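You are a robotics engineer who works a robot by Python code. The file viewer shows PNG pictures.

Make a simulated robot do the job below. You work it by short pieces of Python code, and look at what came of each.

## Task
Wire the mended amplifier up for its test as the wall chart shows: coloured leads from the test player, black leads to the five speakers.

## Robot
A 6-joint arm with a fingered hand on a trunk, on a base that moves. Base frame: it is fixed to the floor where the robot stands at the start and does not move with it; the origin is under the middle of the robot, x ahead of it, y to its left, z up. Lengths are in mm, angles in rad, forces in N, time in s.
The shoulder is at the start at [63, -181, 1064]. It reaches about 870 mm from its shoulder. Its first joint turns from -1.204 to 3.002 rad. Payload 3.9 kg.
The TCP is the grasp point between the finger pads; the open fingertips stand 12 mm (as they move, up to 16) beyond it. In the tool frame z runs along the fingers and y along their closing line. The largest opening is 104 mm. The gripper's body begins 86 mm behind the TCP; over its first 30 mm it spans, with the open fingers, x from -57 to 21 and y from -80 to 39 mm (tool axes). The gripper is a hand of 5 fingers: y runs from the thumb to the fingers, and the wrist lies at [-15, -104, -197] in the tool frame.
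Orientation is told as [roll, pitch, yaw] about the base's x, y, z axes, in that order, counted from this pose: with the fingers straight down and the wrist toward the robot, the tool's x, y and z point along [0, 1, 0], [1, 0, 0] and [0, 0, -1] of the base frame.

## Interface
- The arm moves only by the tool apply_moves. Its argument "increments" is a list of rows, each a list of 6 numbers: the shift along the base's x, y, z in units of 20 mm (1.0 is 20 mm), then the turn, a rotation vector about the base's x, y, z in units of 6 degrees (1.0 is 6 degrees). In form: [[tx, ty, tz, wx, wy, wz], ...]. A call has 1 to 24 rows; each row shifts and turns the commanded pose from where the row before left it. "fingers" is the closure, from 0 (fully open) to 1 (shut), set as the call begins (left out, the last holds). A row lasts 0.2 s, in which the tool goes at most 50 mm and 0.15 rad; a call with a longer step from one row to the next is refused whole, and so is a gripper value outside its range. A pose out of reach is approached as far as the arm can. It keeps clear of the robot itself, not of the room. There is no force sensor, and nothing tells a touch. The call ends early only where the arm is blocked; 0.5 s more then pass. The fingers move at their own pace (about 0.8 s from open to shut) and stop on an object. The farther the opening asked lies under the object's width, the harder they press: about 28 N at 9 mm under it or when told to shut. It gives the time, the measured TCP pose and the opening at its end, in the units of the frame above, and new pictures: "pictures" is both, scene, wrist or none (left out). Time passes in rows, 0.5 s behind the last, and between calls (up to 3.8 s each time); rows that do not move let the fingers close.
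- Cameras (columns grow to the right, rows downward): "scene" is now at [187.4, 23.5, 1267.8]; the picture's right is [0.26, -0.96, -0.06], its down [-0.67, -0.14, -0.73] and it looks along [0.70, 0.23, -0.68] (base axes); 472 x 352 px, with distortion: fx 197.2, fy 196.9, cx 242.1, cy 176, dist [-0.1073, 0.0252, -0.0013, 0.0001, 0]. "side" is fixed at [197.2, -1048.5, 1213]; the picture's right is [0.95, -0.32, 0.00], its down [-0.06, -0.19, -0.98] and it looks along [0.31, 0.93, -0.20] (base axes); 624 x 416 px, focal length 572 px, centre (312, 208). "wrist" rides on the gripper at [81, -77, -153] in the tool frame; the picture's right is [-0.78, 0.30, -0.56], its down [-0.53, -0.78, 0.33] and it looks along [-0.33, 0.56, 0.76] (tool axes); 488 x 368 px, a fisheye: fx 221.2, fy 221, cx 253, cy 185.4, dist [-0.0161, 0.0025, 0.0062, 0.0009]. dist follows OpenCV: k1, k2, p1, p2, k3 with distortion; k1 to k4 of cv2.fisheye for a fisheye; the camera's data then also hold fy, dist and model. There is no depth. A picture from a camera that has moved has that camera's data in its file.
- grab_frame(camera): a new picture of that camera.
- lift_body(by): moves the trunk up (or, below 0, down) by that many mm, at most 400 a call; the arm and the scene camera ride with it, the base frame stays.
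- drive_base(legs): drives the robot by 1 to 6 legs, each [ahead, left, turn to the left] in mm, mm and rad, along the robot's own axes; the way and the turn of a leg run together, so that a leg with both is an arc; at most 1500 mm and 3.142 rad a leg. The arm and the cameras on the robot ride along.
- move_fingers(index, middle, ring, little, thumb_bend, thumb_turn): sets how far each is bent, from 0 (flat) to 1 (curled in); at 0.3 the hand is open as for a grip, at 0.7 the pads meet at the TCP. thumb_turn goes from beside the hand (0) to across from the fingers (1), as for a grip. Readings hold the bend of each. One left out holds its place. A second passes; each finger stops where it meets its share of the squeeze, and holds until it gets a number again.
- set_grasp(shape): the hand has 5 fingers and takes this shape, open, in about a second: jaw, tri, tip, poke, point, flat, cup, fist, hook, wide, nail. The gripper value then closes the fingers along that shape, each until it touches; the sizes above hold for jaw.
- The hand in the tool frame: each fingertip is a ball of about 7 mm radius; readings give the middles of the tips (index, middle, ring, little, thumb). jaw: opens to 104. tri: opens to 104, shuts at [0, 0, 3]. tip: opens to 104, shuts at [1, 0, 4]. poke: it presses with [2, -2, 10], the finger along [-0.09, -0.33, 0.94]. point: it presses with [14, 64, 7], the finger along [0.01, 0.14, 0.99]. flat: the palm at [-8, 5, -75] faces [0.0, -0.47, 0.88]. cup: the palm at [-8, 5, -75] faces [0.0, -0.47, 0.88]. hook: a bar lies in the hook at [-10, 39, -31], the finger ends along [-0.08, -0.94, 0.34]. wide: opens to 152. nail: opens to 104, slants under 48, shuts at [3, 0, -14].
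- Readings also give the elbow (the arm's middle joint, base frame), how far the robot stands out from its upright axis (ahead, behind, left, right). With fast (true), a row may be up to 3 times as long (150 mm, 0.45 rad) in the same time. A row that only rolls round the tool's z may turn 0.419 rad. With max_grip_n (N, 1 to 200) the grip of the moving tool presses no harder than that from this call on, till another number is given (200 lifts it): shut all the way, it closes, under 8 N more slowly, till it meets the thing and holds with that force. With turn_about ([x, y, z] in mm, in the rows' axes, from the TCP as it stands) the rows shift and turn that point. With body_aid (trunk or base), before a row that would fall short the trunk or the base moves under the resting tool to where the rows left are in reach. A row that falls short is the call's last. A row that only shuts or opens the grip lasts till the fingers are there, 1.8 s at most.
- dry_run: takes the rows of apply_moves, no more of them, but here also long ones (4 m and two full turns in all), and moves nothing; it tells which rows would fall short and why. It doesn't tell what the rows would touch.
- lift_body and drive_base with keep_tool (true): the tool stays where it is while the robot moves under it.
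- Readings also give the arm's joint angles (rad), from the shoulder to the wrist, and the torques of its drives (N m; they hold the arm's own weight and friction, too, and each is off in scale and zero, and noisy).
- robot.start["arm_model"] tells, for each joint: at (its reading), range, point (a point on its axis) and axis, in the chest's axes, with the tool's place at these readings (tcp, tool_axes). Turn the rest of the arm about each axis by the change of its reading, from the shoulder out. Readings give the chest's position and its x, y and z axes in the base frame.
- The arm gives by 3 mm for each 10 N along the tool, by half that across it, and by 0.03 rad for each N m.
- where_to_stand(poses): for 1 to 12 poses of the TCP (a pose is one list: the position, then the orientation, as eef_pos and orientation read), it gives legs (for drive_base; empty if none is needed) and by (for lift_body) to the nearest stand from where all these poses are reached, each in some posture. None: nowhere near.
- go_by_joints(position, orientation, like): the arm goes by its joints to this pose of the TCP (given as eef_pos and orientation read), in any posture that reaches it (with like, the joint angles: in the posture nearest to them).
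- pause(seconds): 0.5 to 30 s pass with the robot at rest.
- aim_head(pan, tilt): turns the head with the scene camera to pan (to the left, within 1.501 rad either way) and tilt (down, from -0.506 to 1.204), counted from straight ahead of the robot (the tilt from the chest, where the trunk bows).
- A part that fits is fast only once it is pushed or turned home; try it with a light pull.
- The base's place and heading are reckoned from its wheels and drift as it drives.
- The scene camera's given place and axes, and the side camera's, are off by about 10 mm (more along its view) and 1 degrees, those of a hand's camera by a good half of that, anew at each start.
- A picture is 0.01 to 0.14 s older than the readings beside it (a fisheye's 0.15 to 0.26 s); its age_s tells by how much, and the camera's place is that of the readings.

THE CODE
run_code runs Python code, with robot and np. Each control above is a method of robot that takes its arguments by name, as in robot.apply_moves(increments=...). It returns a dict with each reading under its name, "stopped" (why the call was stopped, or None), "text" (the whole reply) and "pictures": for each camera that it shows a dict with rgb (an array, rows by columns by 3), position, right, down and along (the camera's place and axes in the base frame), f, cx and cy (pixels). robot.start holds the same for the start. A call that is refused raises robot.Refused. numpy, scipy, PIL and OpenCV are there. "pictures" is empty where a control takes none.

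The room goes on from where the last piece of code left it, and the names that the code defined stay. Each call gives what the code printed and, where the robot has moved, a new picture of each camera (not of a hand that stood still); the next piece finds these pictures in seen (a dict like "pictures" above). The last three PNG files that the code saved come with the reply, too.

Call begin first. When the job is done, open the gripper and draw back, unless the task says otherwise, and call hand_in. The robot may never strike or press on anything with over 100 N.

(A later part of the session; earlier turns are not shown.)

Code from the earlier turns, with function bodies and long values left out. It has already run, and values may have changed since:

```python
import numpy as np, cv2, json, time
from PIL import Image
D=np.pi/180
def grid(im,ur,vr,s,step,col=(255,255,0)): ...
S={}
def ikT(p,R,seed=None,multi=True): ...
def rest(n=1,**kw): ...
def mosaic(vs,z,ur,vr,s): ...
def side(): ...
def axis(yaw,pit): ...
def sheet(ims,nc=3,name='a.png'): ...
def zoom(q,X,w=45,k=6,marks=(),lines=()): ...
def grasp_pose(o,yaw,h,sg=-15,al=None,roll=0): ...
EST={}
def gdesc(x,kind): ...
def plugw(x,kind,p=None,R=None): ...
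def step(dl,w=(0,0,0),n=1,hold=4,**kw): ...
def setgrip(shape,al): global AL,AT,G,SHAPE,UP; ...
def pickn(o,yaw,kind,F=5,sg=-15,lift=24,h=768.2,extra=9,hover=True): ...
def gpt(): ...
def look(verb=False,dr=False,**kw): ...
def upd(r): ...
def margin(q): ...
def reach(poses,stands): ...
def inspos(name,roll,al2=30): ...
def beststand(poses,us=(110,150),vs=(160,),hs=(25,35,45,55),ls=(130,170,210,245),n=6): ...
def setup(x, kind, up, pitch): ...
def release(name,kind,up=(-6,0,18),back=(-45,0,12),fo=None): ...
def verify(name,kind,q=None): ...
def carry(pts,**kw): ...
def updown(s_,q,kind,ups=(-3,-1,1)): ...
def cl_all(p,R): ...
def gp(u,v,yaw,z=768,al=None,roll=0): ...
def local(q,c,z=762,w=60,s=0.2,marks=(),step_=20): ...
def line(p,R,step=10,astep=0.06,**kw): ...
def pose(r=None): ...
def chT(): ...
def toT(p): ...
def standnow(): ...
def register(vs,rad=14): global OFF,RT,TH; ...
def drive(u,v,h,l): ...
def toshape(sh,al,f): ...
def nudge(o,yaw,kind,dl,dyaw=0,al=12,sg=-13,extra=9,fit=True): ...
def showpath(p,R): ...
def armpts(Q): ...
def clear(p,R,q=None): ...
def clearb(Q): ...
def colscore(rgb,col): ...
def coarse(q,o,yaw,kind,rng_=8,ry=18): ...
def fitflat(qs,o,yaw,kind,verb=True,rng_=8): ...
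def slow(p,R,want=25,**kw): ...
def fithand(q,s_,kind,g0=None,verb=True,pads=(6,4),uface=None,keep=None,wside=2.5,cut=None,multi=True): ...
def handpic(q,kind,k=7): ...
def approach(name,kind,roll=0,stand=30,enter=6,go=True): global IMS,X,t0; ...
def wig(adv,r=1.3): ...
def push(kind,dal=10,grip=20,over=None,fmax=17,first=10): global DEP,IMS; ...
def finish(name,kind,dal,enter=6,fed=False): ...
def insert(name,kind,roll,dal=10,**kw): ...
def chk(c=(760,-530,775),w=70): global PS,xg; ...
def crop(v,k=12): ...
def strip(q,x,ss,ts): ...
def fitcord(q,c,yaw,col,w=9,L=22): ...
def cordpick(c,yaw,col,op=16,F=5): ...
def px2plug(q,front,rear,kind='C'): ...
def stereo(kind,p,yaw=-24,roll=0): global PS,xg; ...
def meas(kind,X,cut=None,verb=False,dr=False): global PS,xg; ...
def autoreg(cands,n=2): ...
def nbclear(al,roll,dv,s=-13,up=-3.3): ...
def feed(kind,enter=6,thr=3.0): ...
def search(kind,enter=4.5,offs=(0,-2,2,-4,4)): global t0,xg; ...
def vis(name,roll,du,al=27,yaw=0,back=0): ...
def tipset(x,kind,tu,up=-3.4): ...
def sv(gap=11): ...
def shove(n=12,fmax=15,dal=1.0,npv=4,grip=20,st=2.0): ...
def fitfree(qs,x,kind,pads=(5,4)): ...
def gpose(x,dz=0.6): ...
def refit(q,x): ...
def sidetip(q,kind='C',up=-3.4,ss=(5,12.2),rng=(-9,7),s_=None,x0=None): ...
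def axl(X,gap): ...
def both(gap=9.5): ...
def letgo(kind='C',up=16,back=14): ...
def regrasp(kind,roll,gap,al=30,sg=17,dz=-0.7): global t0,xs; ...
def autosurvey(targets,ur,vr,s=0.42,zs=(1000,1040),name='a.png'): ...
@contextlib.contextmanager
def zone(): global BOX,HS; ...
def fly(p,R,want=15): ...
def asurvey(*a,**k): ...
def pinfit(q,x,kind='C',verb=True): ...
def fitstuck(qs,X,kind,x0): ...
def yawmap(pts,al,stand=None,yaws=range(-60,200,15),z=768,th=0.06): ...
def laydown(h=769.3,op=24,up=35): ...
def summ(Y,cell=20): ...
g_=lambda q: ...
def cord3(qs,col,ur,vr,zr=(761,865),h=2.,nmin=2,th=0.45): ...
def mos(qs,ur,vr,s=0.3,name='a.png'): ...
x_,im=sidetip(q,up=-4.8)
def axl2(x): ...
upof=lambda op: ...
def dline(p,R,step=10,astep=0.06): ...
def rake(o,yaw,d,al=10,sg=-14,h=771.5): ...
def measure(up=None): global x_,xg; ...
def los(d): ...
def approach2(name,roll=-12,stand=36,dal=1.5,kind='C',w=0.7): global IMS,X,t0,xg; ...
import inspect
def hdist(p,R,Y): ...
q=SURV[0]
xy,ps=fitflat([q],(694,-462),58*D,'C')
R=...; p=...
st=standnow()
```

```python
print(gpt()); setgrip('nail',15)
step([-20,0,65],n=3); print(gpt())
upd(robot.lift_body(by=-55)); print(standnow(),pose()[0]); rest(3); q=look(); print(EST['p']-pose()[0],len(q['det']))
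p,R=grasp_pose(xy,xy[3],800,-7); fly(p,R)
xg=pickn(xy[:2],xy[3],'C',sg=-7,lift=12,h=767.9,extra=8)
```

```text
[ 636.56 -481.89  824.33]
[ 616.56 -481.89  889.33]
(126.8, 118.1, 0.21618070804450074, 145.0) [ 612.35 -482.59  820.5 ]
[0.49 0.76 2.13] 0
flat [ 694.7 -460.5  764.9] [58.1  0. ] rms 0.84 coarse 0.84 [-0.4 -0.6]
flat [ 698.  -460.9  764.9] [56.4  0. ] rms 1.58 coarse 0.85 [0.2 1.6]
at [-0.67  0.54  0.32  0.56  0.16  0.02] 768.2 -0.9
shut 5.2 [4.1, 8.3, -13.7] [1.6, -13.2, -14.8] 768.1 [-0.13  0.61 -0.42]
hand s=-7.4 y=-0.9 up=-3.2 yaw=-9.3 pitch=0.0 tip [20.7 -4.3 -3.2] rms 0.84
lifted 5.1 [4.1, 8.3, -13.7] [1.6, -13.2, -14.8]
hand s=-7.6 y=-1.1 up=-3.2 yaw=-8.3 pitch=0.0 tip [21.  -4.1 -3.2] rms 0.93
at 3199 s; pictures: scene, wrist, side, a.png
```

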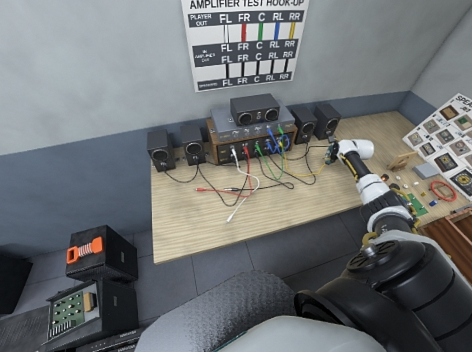

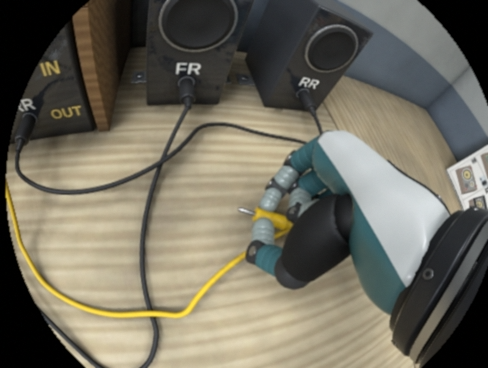

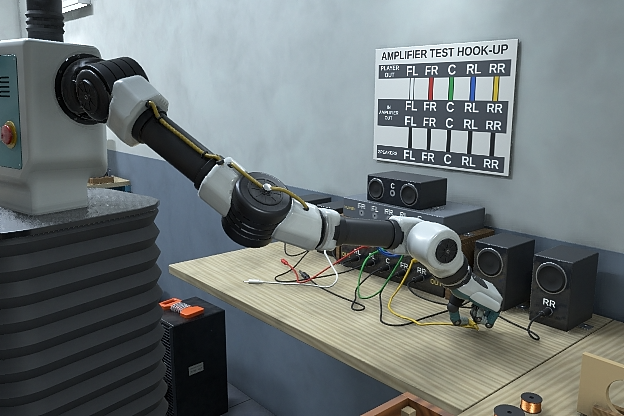

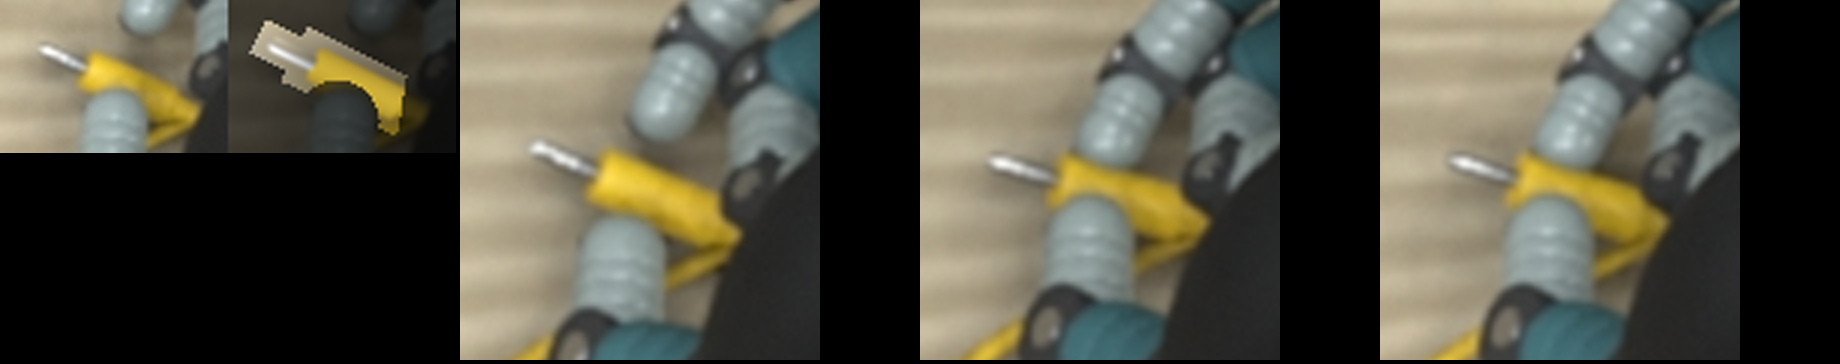

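```python
ims=[]
for (ru,rv,yw,al) in ((660,-480,30,17),(635,-468,0,20),(615,-455,-25,22),(600,-445,-45,25)):
    c=np.array([ru,rv,0])+28*axis(yw*D,0); line(*gp(c[0],c[1],yw,779,al),step=8); q=look(); ims.append(zoom(q,gpt(),130,2)); print(S['opening'])
sheet(ims,4)
```

```text
5.1
5.1
5.1
5.1
at 3208 s; pictures: scene, wrist, side, a.png
```

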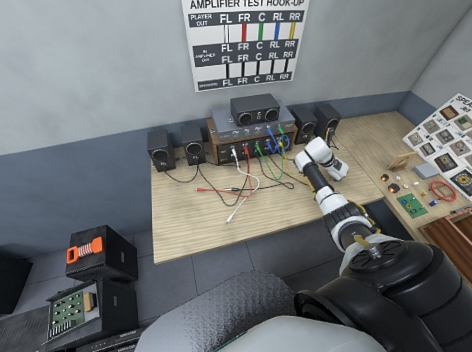

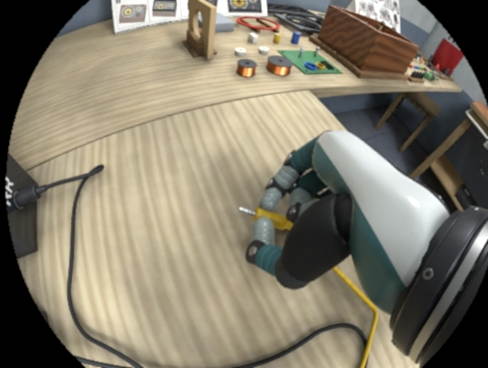

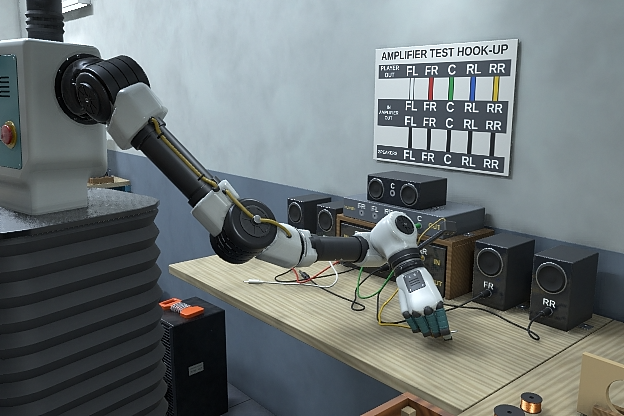

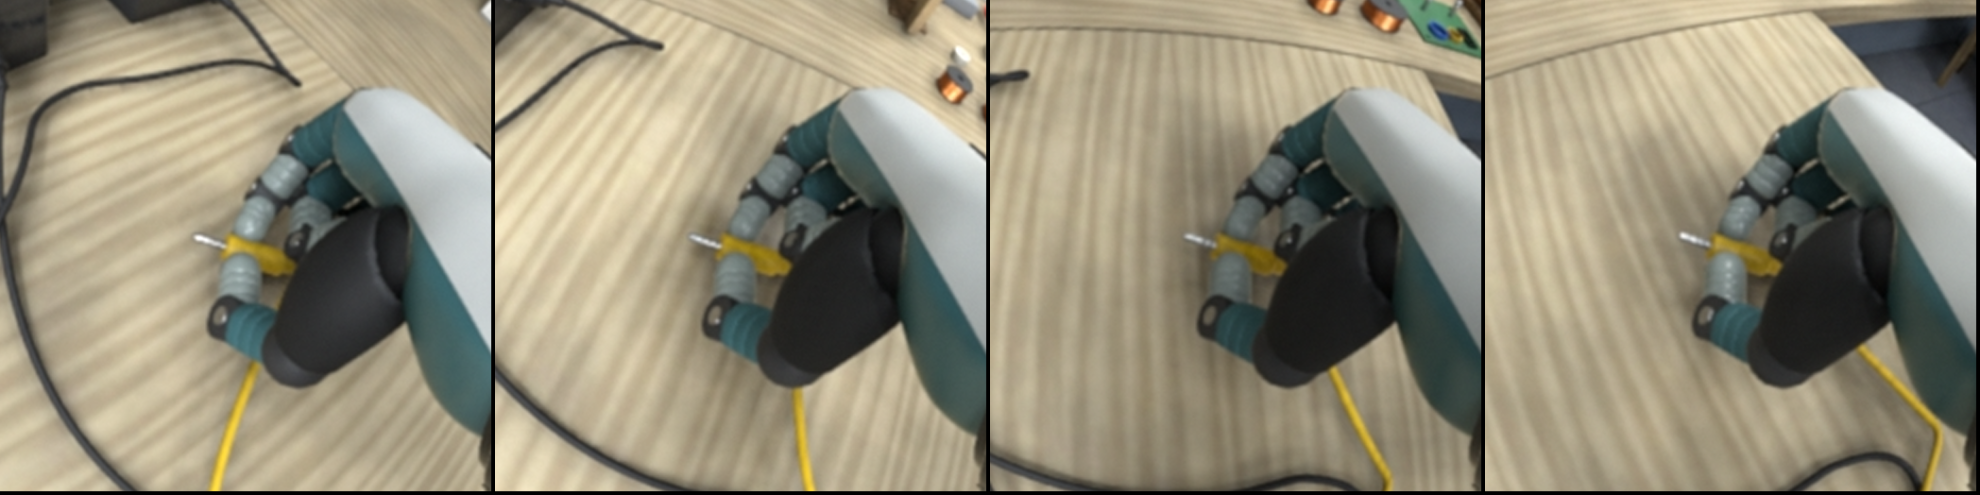

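```python
c=np.array([595,-445,0])+28*axis(-28*D,0); line(*gp(c[0],c[1],-28,779,22),step=8)
laydown(); q=look(); xy,ps=fitflat([q],c[:2]+7*axis(-36*D,0)[:2],-36*D,'C',rng_=12)
line(*gp(590,-440,-15,850,22))
upd(robot.lift_body(by=55)); print(standnow(),gpt(),pose()[0]); EST['p'],EST['R']=pose()
setgrip('nail',27)
with zone(): autoreg([(640,-230,10,935,30),(630,-300,30,925,25),(620,-160,0,935,30)])
```

```text
flat [ 624.3 -460.7  764.9] [-15.1  -0. ] rms 0.74 coarse 0.72 [ 8.9 -2.4]
(126.8, 118.1, 0.21618070804450074, 200.0) [ 590. -440.  850.] [ 592.05 -442.46  888.3 ]
at (640, -230, 10, 935, 30)
at (630, -300, 30, 925, 25)
reg 4 [-1.03  0.14 -0.81  0.29  2.31 -2.97] 0.04
reg 2 [-0.42  0.03 -0.62 -0.17 -0.78  0.16] 0.0
turn mrad 1.2 shift [0.28 0.72 0.59] (126.6, 118.1, 0.21742892577606937, 200.0)
at 3224 s; pictures: scene, wrist, side
```

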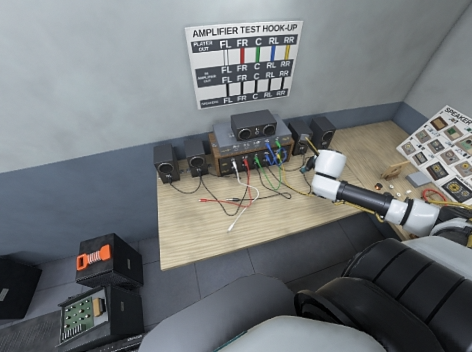

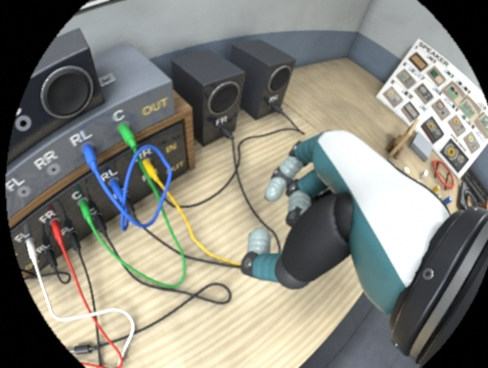

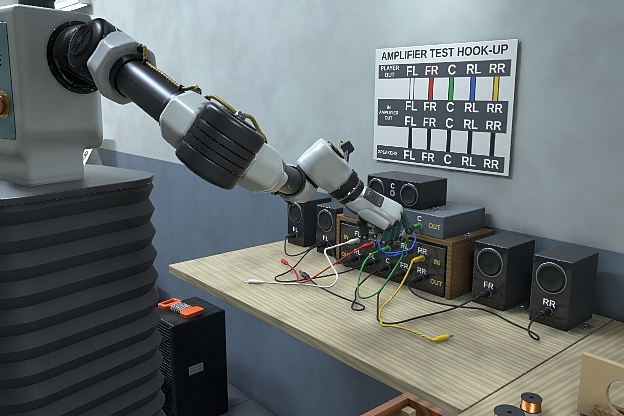

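```python
p,R=grasp_pose(xy,xy[3],820,-16); qq=ikT(*grasp_pose(xy,xy[3],767.7,-16)); print(margin(qq))
with zone(): print(clear(p,R))
fly(p,R); rest(3); q=look(); xy,ps=fitflat([q],xy[:2],xy[3],'C',rng_=10)
ur=(540,720);vr=(-540,-300)
Image.fromarray(grid(mosaic([q],765,ur,vr,0.3),ur,vr,0.3,50,(255,0,255))).save('a.png')
```

```text
0.6881483082928487
(18.6, 8)
flat [ 628.2 -461.3  764.9] [-13.7  -0. ] rms 0.69 coarse 0.88 [-0.1  0.3]
at 3227 s; pictures: scene, wrist, side, a.png
```

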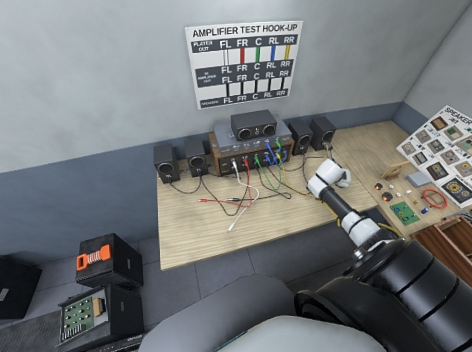

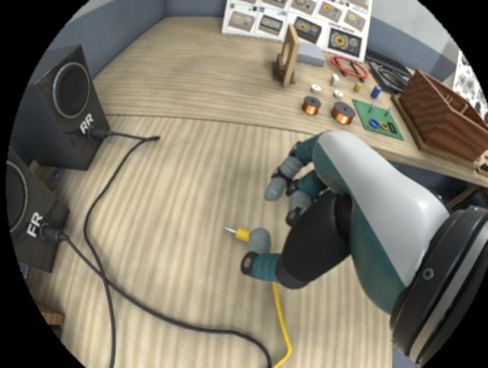

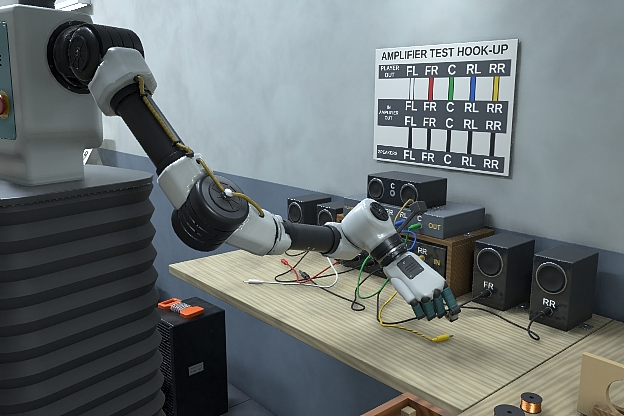

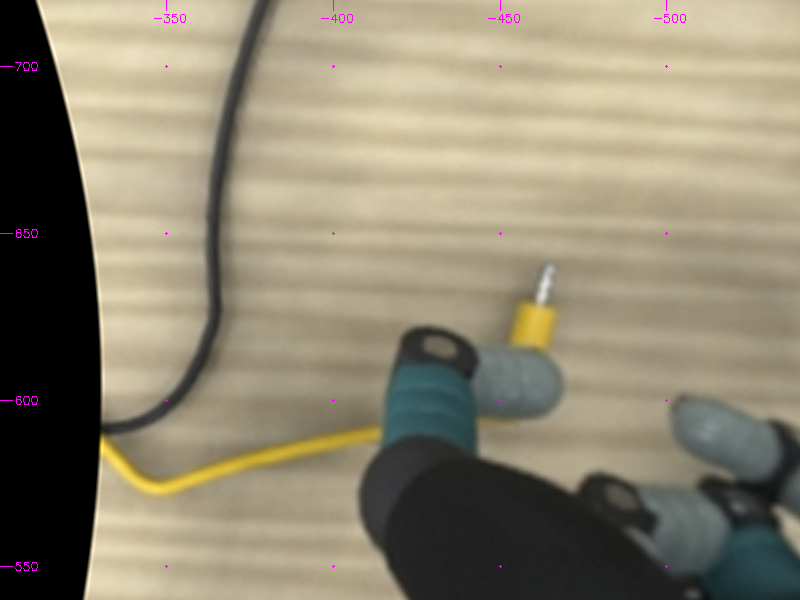

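```python
xg=pickn(xy[:2],xy[3],'C',sg=-16,lift=20,h=767.6)
if xg is not None:
    rest(4,fingers=1.0,max_grip_n=8); q=look(); xg=pinfit(q,setup(xg,'C',-4,0)); print(S['opening'])
```

```text
flat [ 628.  -458.2  764.9] [-11.2  -0. ] rms 1.01 coarse 0.86 [-0.2  0.1]
flat [ 628.5 -459.8  764.9] [-13.9   0. ] rms 1.04 coarse 0.86 [ 0.4 -0.6]
at [ 0.56 -1.09  1.9   0.03  0.05  0.06] 769.5 -1.6
at [-0.24 -0.02  1.04 -0.02  0.02  0.08] 768.6 -5.0
shut 6.4 [3.7, 8.2, -14.5] [2.7, -12.0, -15.3] 767.5 [-0.41  2.03 -2.82]
hand s=-16.3 y=-0.6 up=-2.6 yaw=-2.2 pitch=0.0 tip [30.  -1.8 -2.6] rms 1.0
lifted 5.2 [2.8, 9.0, -12.8] [2.0, -12.1, -15.2]
hand s=-16.5 y=-1.9 up=-2.6 yaw=-3.8 pitch=0.0 tip [30.  -3.9 -2.6] rms 1.09
pin s=-16.3 y=-0.5 up=-4.0 yaw=-4.8 pitch=-0.0 tip [29.8 -3.  -4. ] body off 0.02 w 10.1
5.7
at 3239 s; pictures: scene, wrist, side, a.png
```

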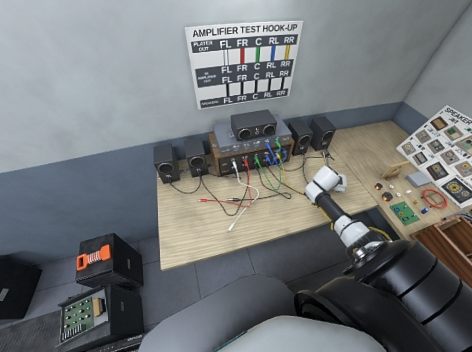

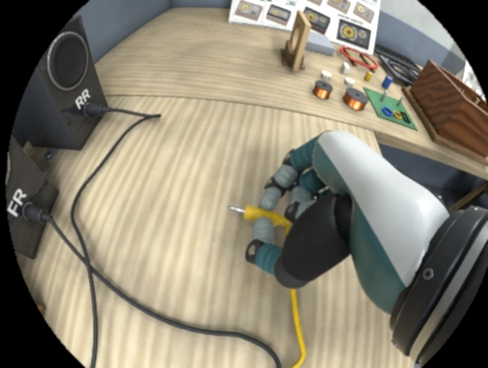

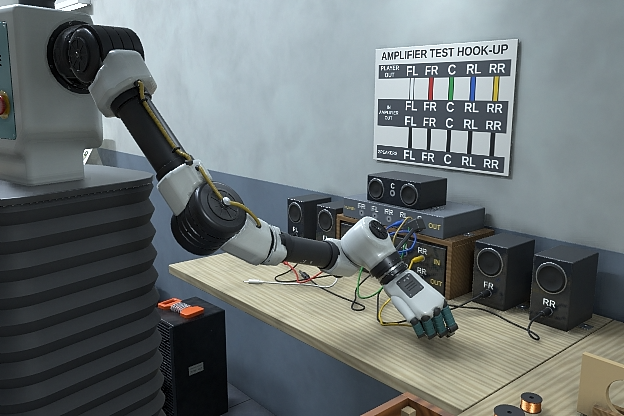

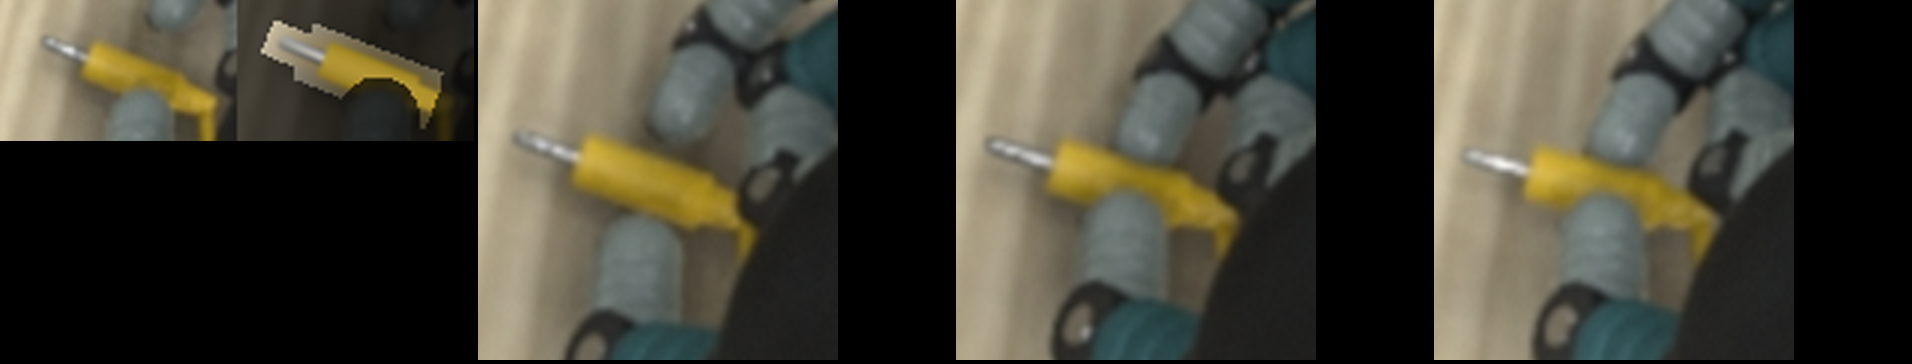

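```python
ims=[]
for a in ((600,-430,-15,860,27,-5),(590,-350,-15,935,27,-10),(585,-260,-15,955,27,-10),(595,-175,-20,950,27,-10)):
    line(*gp(*a)); s_=side(); ims.append(zoom(s_,np.array([650,-270,870]),100,3)); print(S['opening'])
q=look(); ims.append(handpic(q,'C',6)); sheet(ims,3)
```

```text
5.7
5.7
5.7
5.7
at 3249 s; pictures: scene, wrist, side, a.png
```

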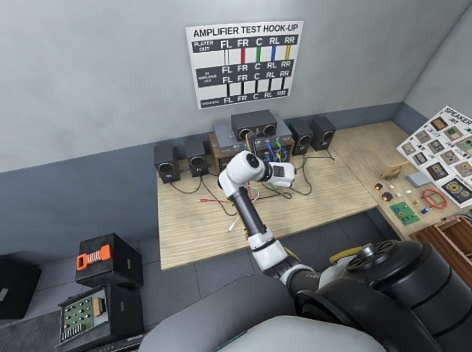

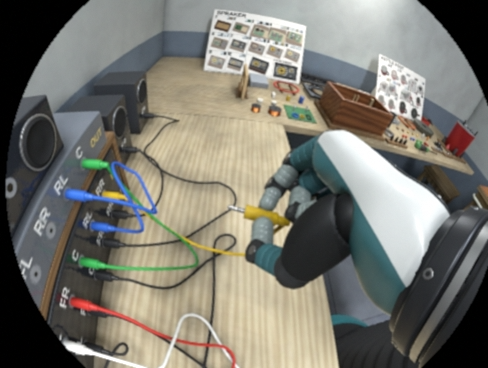

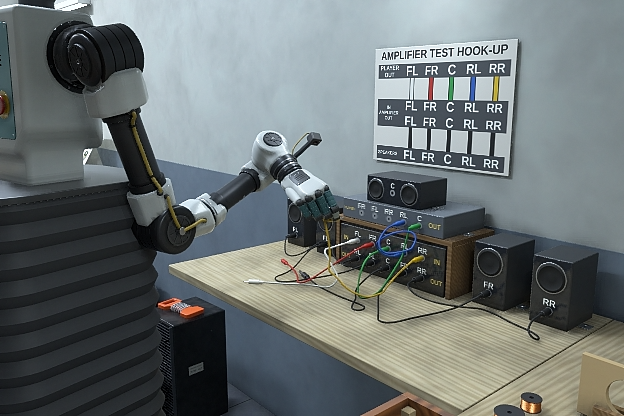

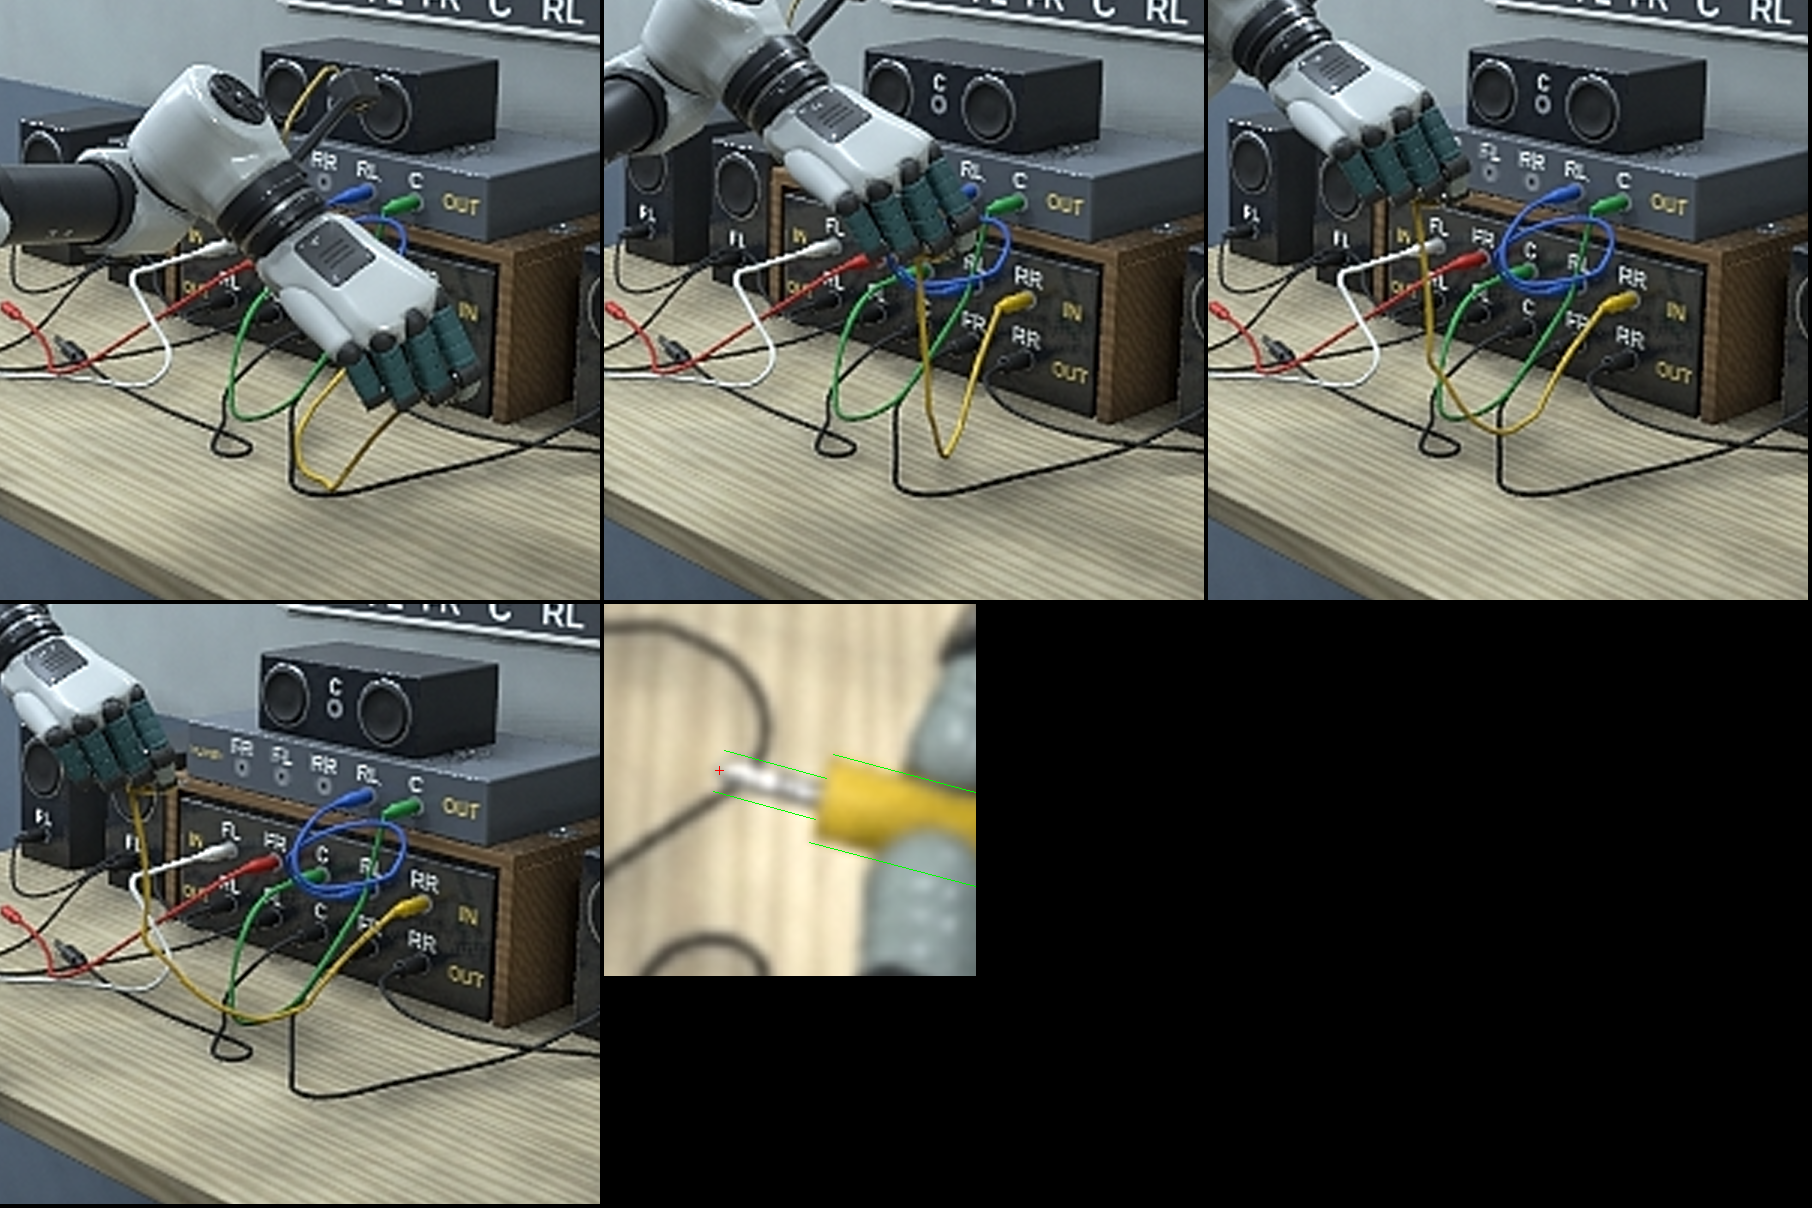

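```python
line(*gp(660,-158,-28,940,27,-10))
line(*gp(705,-155,-30,932,27,-10))
measure()
```

```text
loc vs reading [-0.5 -0.8  0.7] 1 5.7 -4.9
pin s=-16.1 y=-0.8 up=-4.9 yaw=-1.9 pitch=2.0 tip [30.  -1.8 -3.9] body off -0.07 w 11.3
side: tip up -2.1 contrast 96/48 s=-15.9 y=-0.8 up=-4.9 yaw=-3.6 pitch=5.5 tip [29.8 -2.6 -2.1]
at 3254 s; pictures: scene, wrist, side, a.png
```

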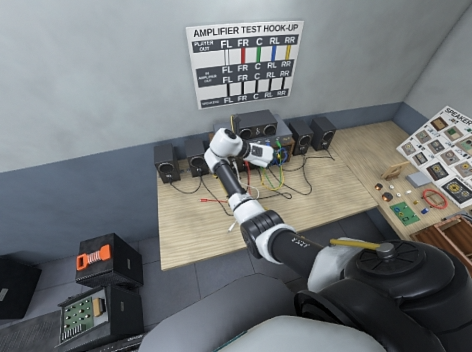

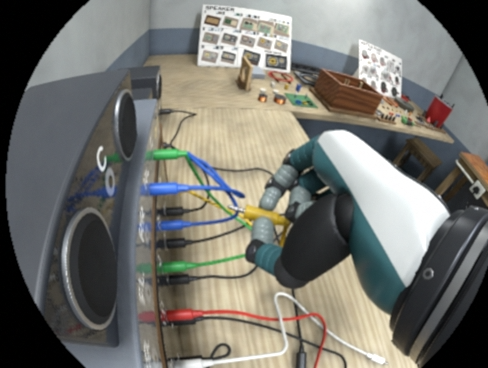

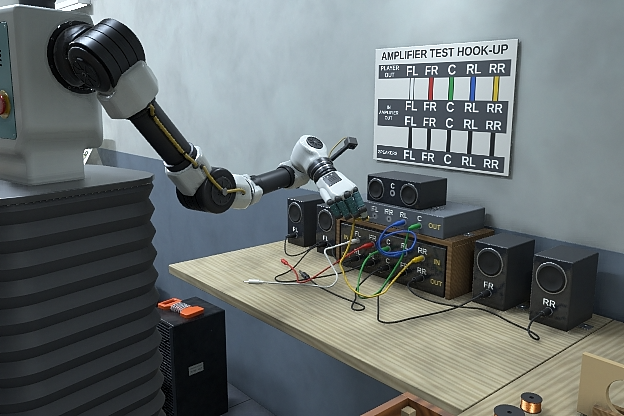

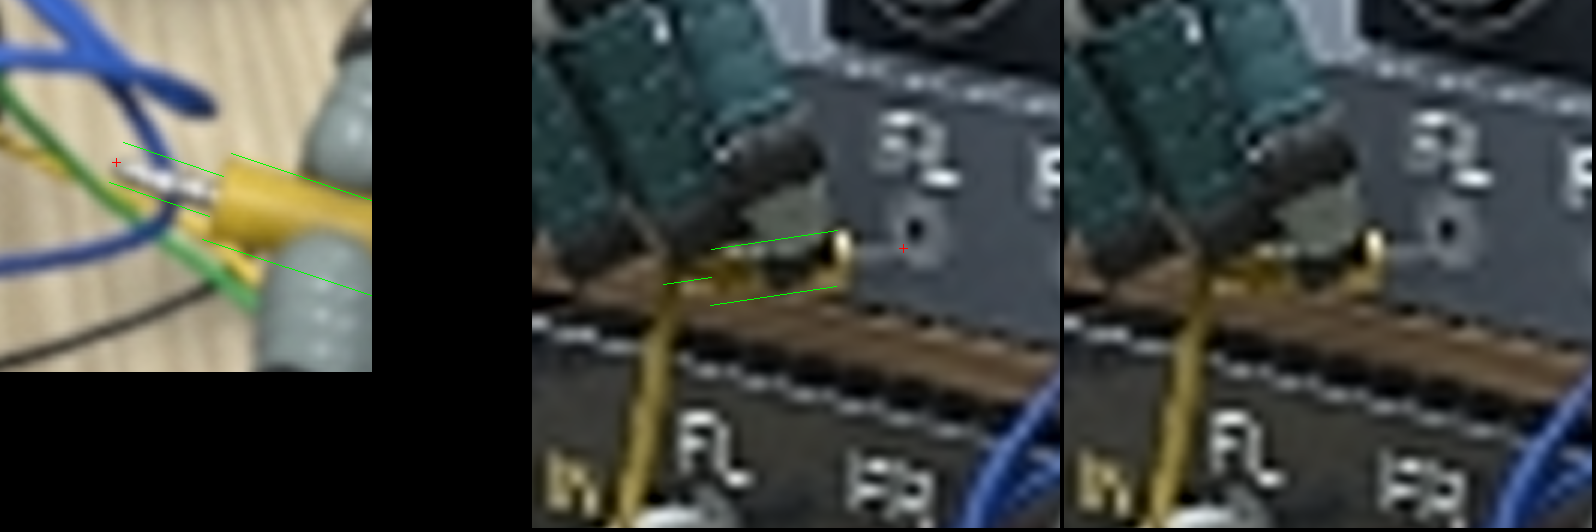

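```python
xs_=[x_.copy()]; ims=[]
for dl in ([-12,0,-2.8],[22,0,1.5]):
    step(dl,n=2); measure(); xs_.append(x_.copy()); ims.append(Image.open('a.png').copy())
im=Image.new('RGB',(ims[0].width,sum(i.height for i in ims))); im.paste(ims[0],(0,0)); im.paste(ims[1],(0,ims[0].height)); im.save('a.png')
```

```text
loc vs reading [ 0.1 -0.6  1.1] 1 5.7 -4.9
pin s=-16.3 y=-0.3 up=-4.9 yaw=-3.1 pitch=2.0 tip [30.1 -1.9 -3.9] body off -0.10 w 11.1
side: tip up -4.1 contrast 135/37 s=-16.3 y=-0.3 up=-4.9 yaw=-2.9 pitch=1.6 tip [30.1 -1.8 -4.1]
loc vs reading [ 0.2 -0.4  0.2] 1 5.7 -4.9
pin s=-17.1 y=0.4 up=-4.9 yaw=-4.6 pitch=2.0 tip [30.9 -2.  -3.8] body off -0.08 w 10.3
side: tip up -1.6 contrast 135/50 s=-16.8 y=0.4 up=-4.9 yaw=-6.7 pitch=6.4 tip [30.7 -3.1 -1.6]
at 3258 s; pictures: scene, wrist, side, a.png
```

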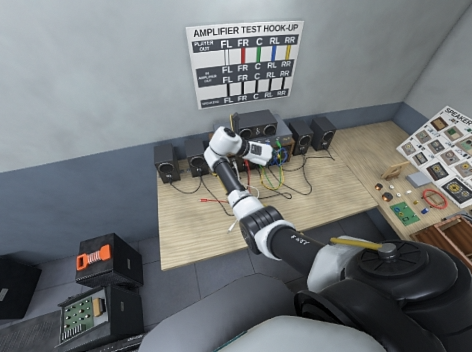

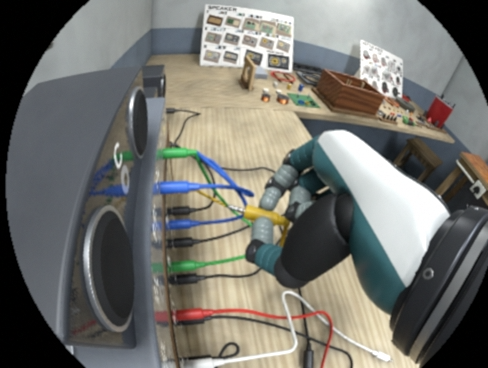

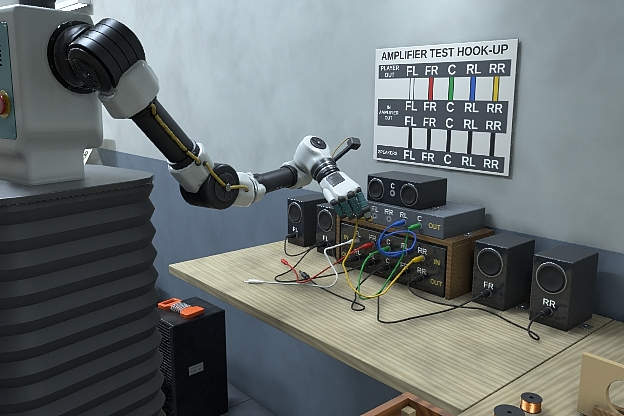

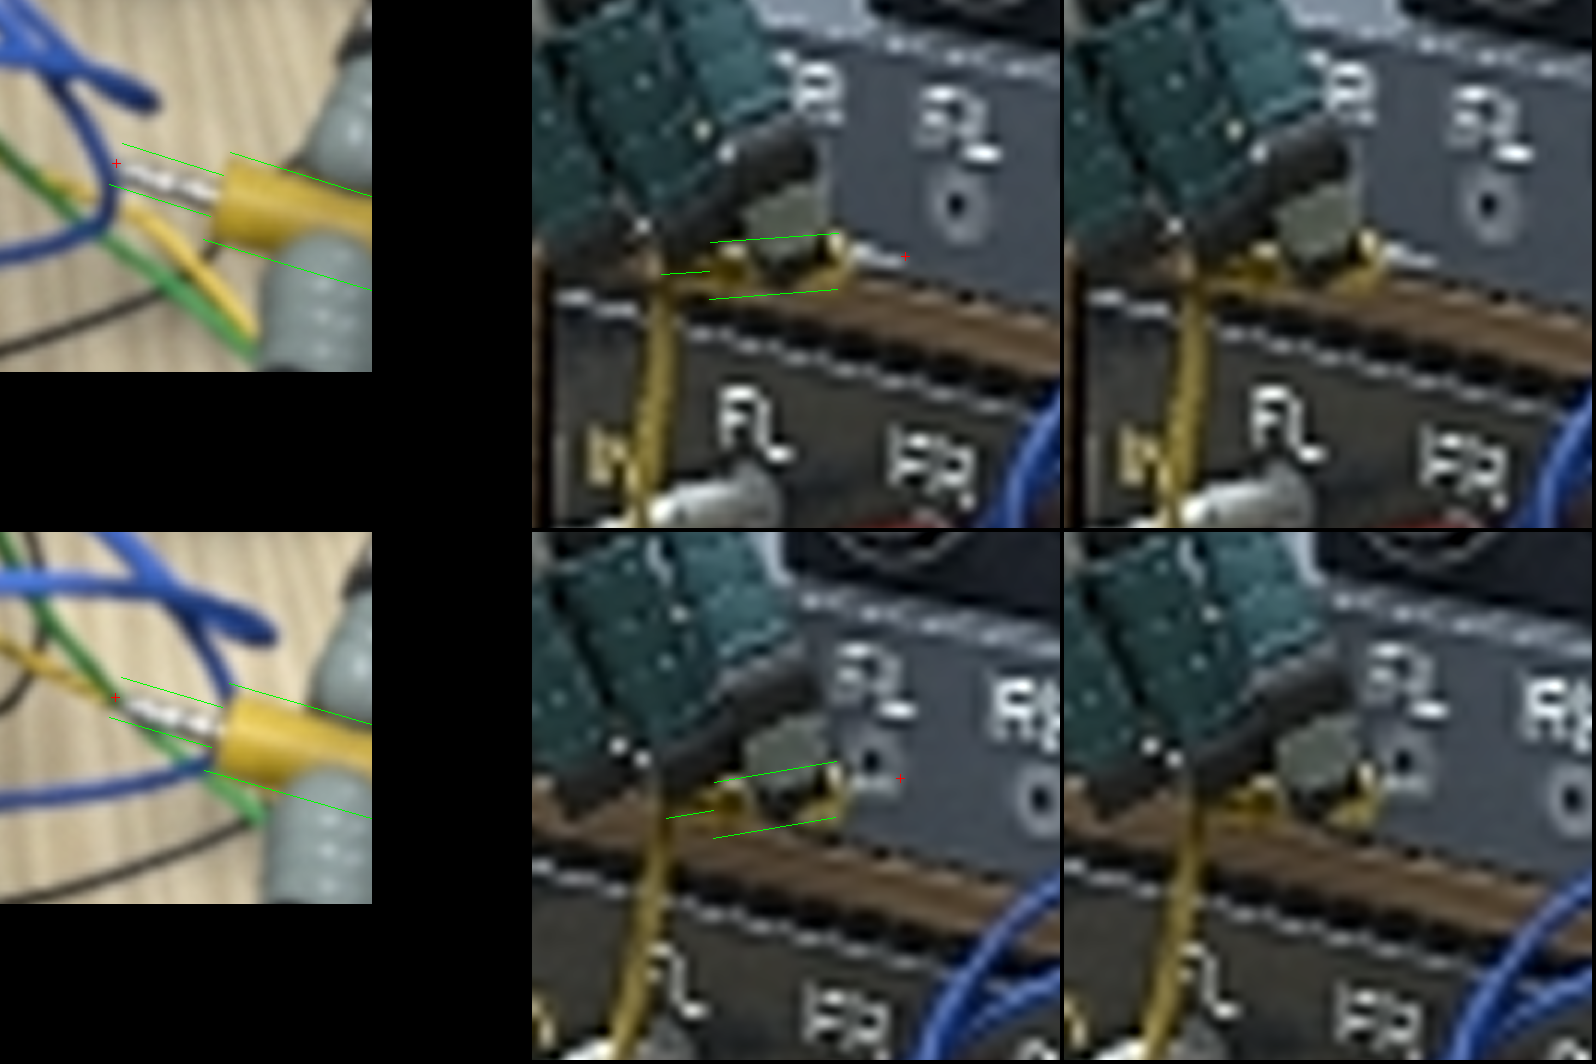

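```python
step([-15,0,1.0],n=2); ims=[]; tips=[]
for k in range(4):
    rest(2); q=look(); xg=pinfit(q,setup(xg,'C',-4.9,3),verb=False); s_=side(); x_,im=sidetip(q,up=-4.9,s_=s_); t_,a_=plugw(x_,'C'); x3=tipset(x_,'C',-3.0,-4.9)
    ims.append(zoom(s_,t_-a_*22,17,13,[plugw(x3,'C')[0]],axl2(x3))); ims.append(zoom(s_,t_-a_*22,17,13))
    step([0.3,0,0.6],hold=2)
sheet(ims,4)
```

```text
side: tip up -3.9 contrast 144/38 s=-16.2 y=0.2 up=-4.9 yaw=-4.1 pitch=1.9 tip [30.  -1.9 -3.9]
side: tip up -3.9 contrast 147/38 s=-16.2 y=0.0 up=-4.9 yaw=-3.5 pitch=1.9 tip [30.  -1.8 -3.9]
side: tip up -3.0 contrast 95/47 s=-16.1 y=-0.0 up=-4.9 yaw=-4.0 pitch=3.7 tip [30.  -2.1 -3. ]
side: tip up -3.1 contrast 168/35 s=-16.2 y=-0.0 up=-4.9 yaw=-4.1 pitch=3.5 tip [30.  -2.2 -3.1]
at 3265 s; pictures: scene, wrist, side, a.png
```

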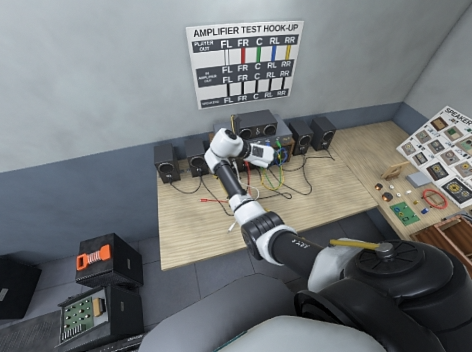

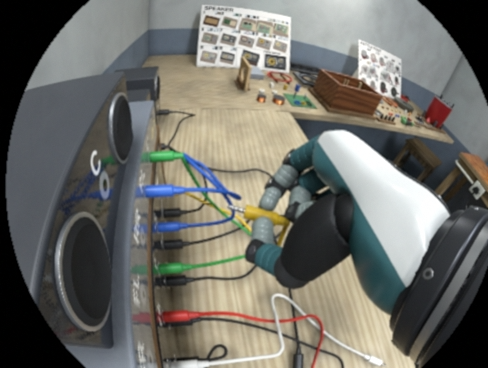

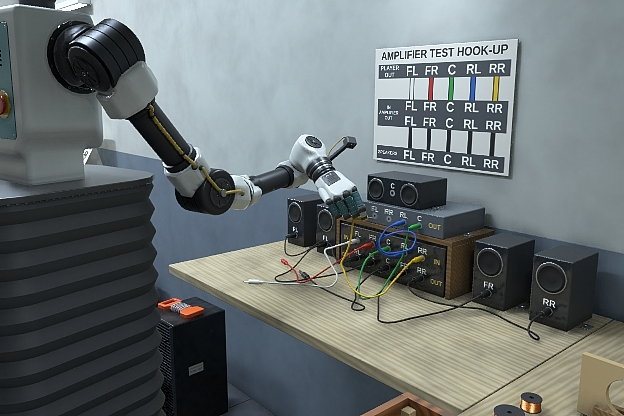

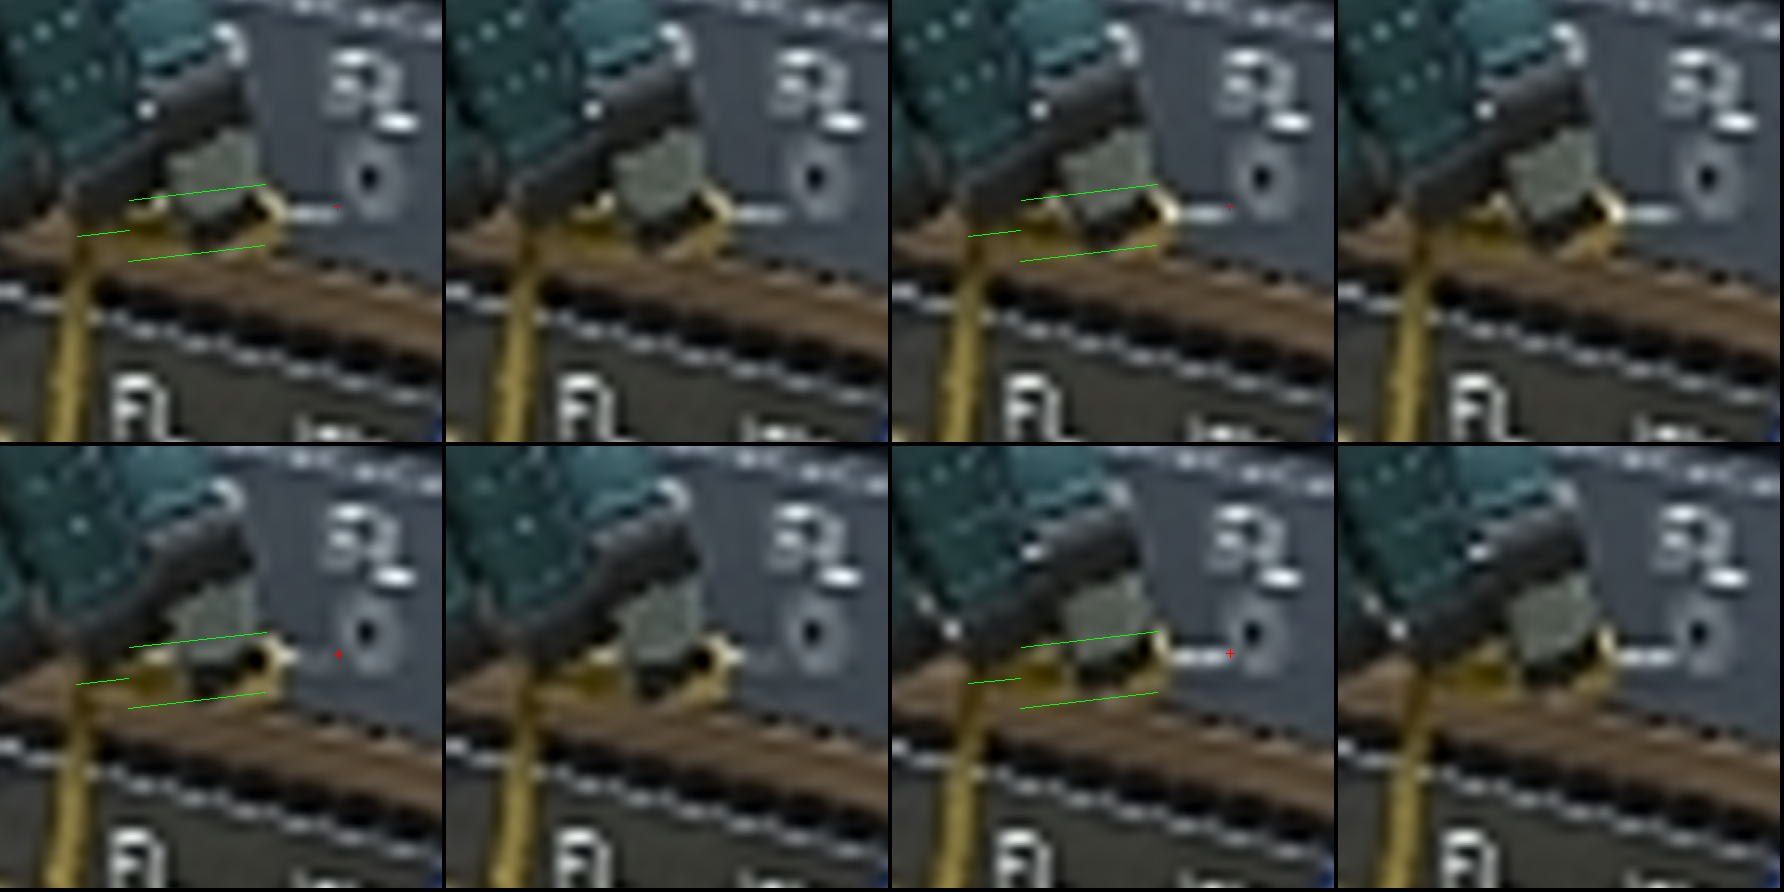

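```python
xg=tipset(x_,'C',-3.7,-5.0); print(gdesc(xg,'C'))
approach2('plRR',roll=-12,dal=2)
```

```text
s=-16.2 y=0.0 up=-5.0 yaw=-3.6 pitch=2.5 tip [30.1 -1.9 -3.7]
clearance at 6 mm [38. 26. 13.]
pin s=-16.4 y=-0.7 up=-5.0 yaw=-1.0 pitch=2.5 tip [30.2 -1.2 -3.7] body off -0.11 w 10.8
cz -0.4 1 [-36.23  -0.16  -0.21] [ 1.   -0.05  0.05]
cz -0.4 1 False [-30.6    0.25   0.02] [ 1.   -0.02  0.04]
[-10.69   0.2   -0.13] 1
[-4.  0.  0.] 0
cz -0.5 5.7
at 3272 s; pictures: scene, wrist, side, a.png
```

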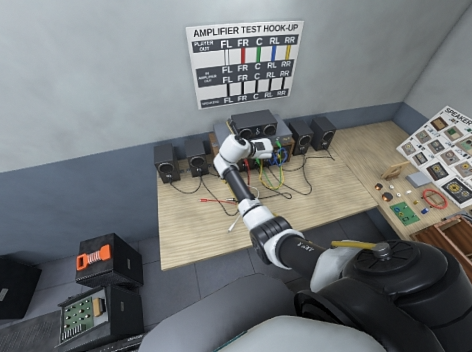

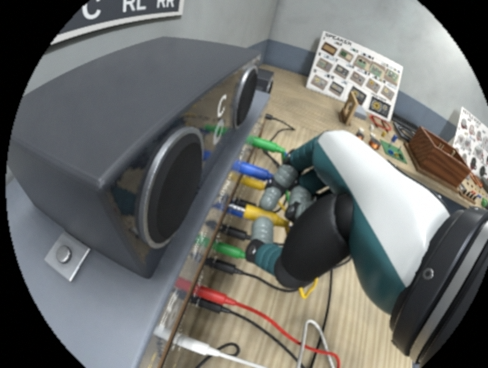

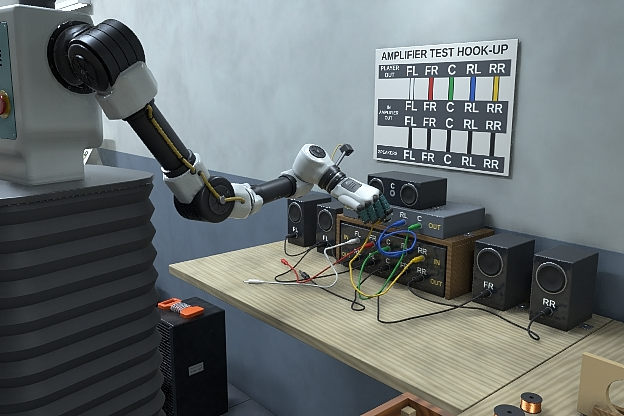

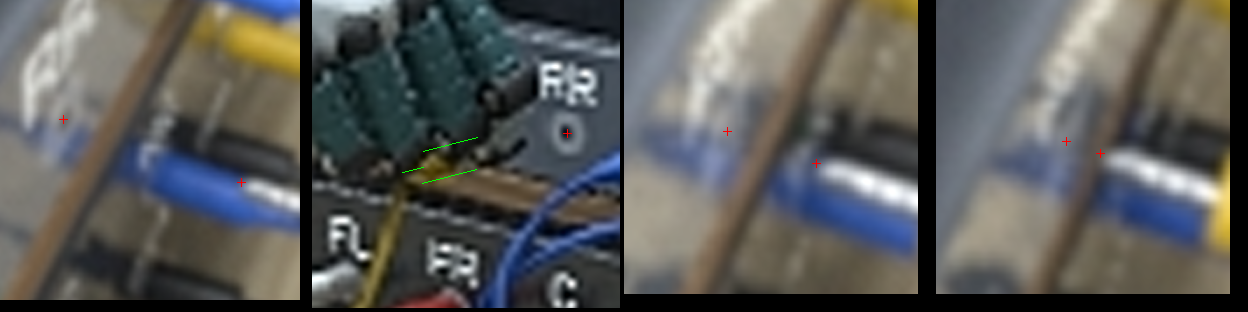

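```python
ok=feed('C',5.5,thr=2.6); both(); print(ok,S['opening'])
```

```text
feed -0.5:[ 0.1 -0.  -0.1] 1.1:[-0.   0.1  0.1] 2.7:[0.4 1.  0.4] 4.3:[ 2.6 -0.4  0.2] 5.9:[3.7 0.4 0.9]
False 4.7
at 3277 s; pictures: scene, wrist, side, a.png, b.png
```

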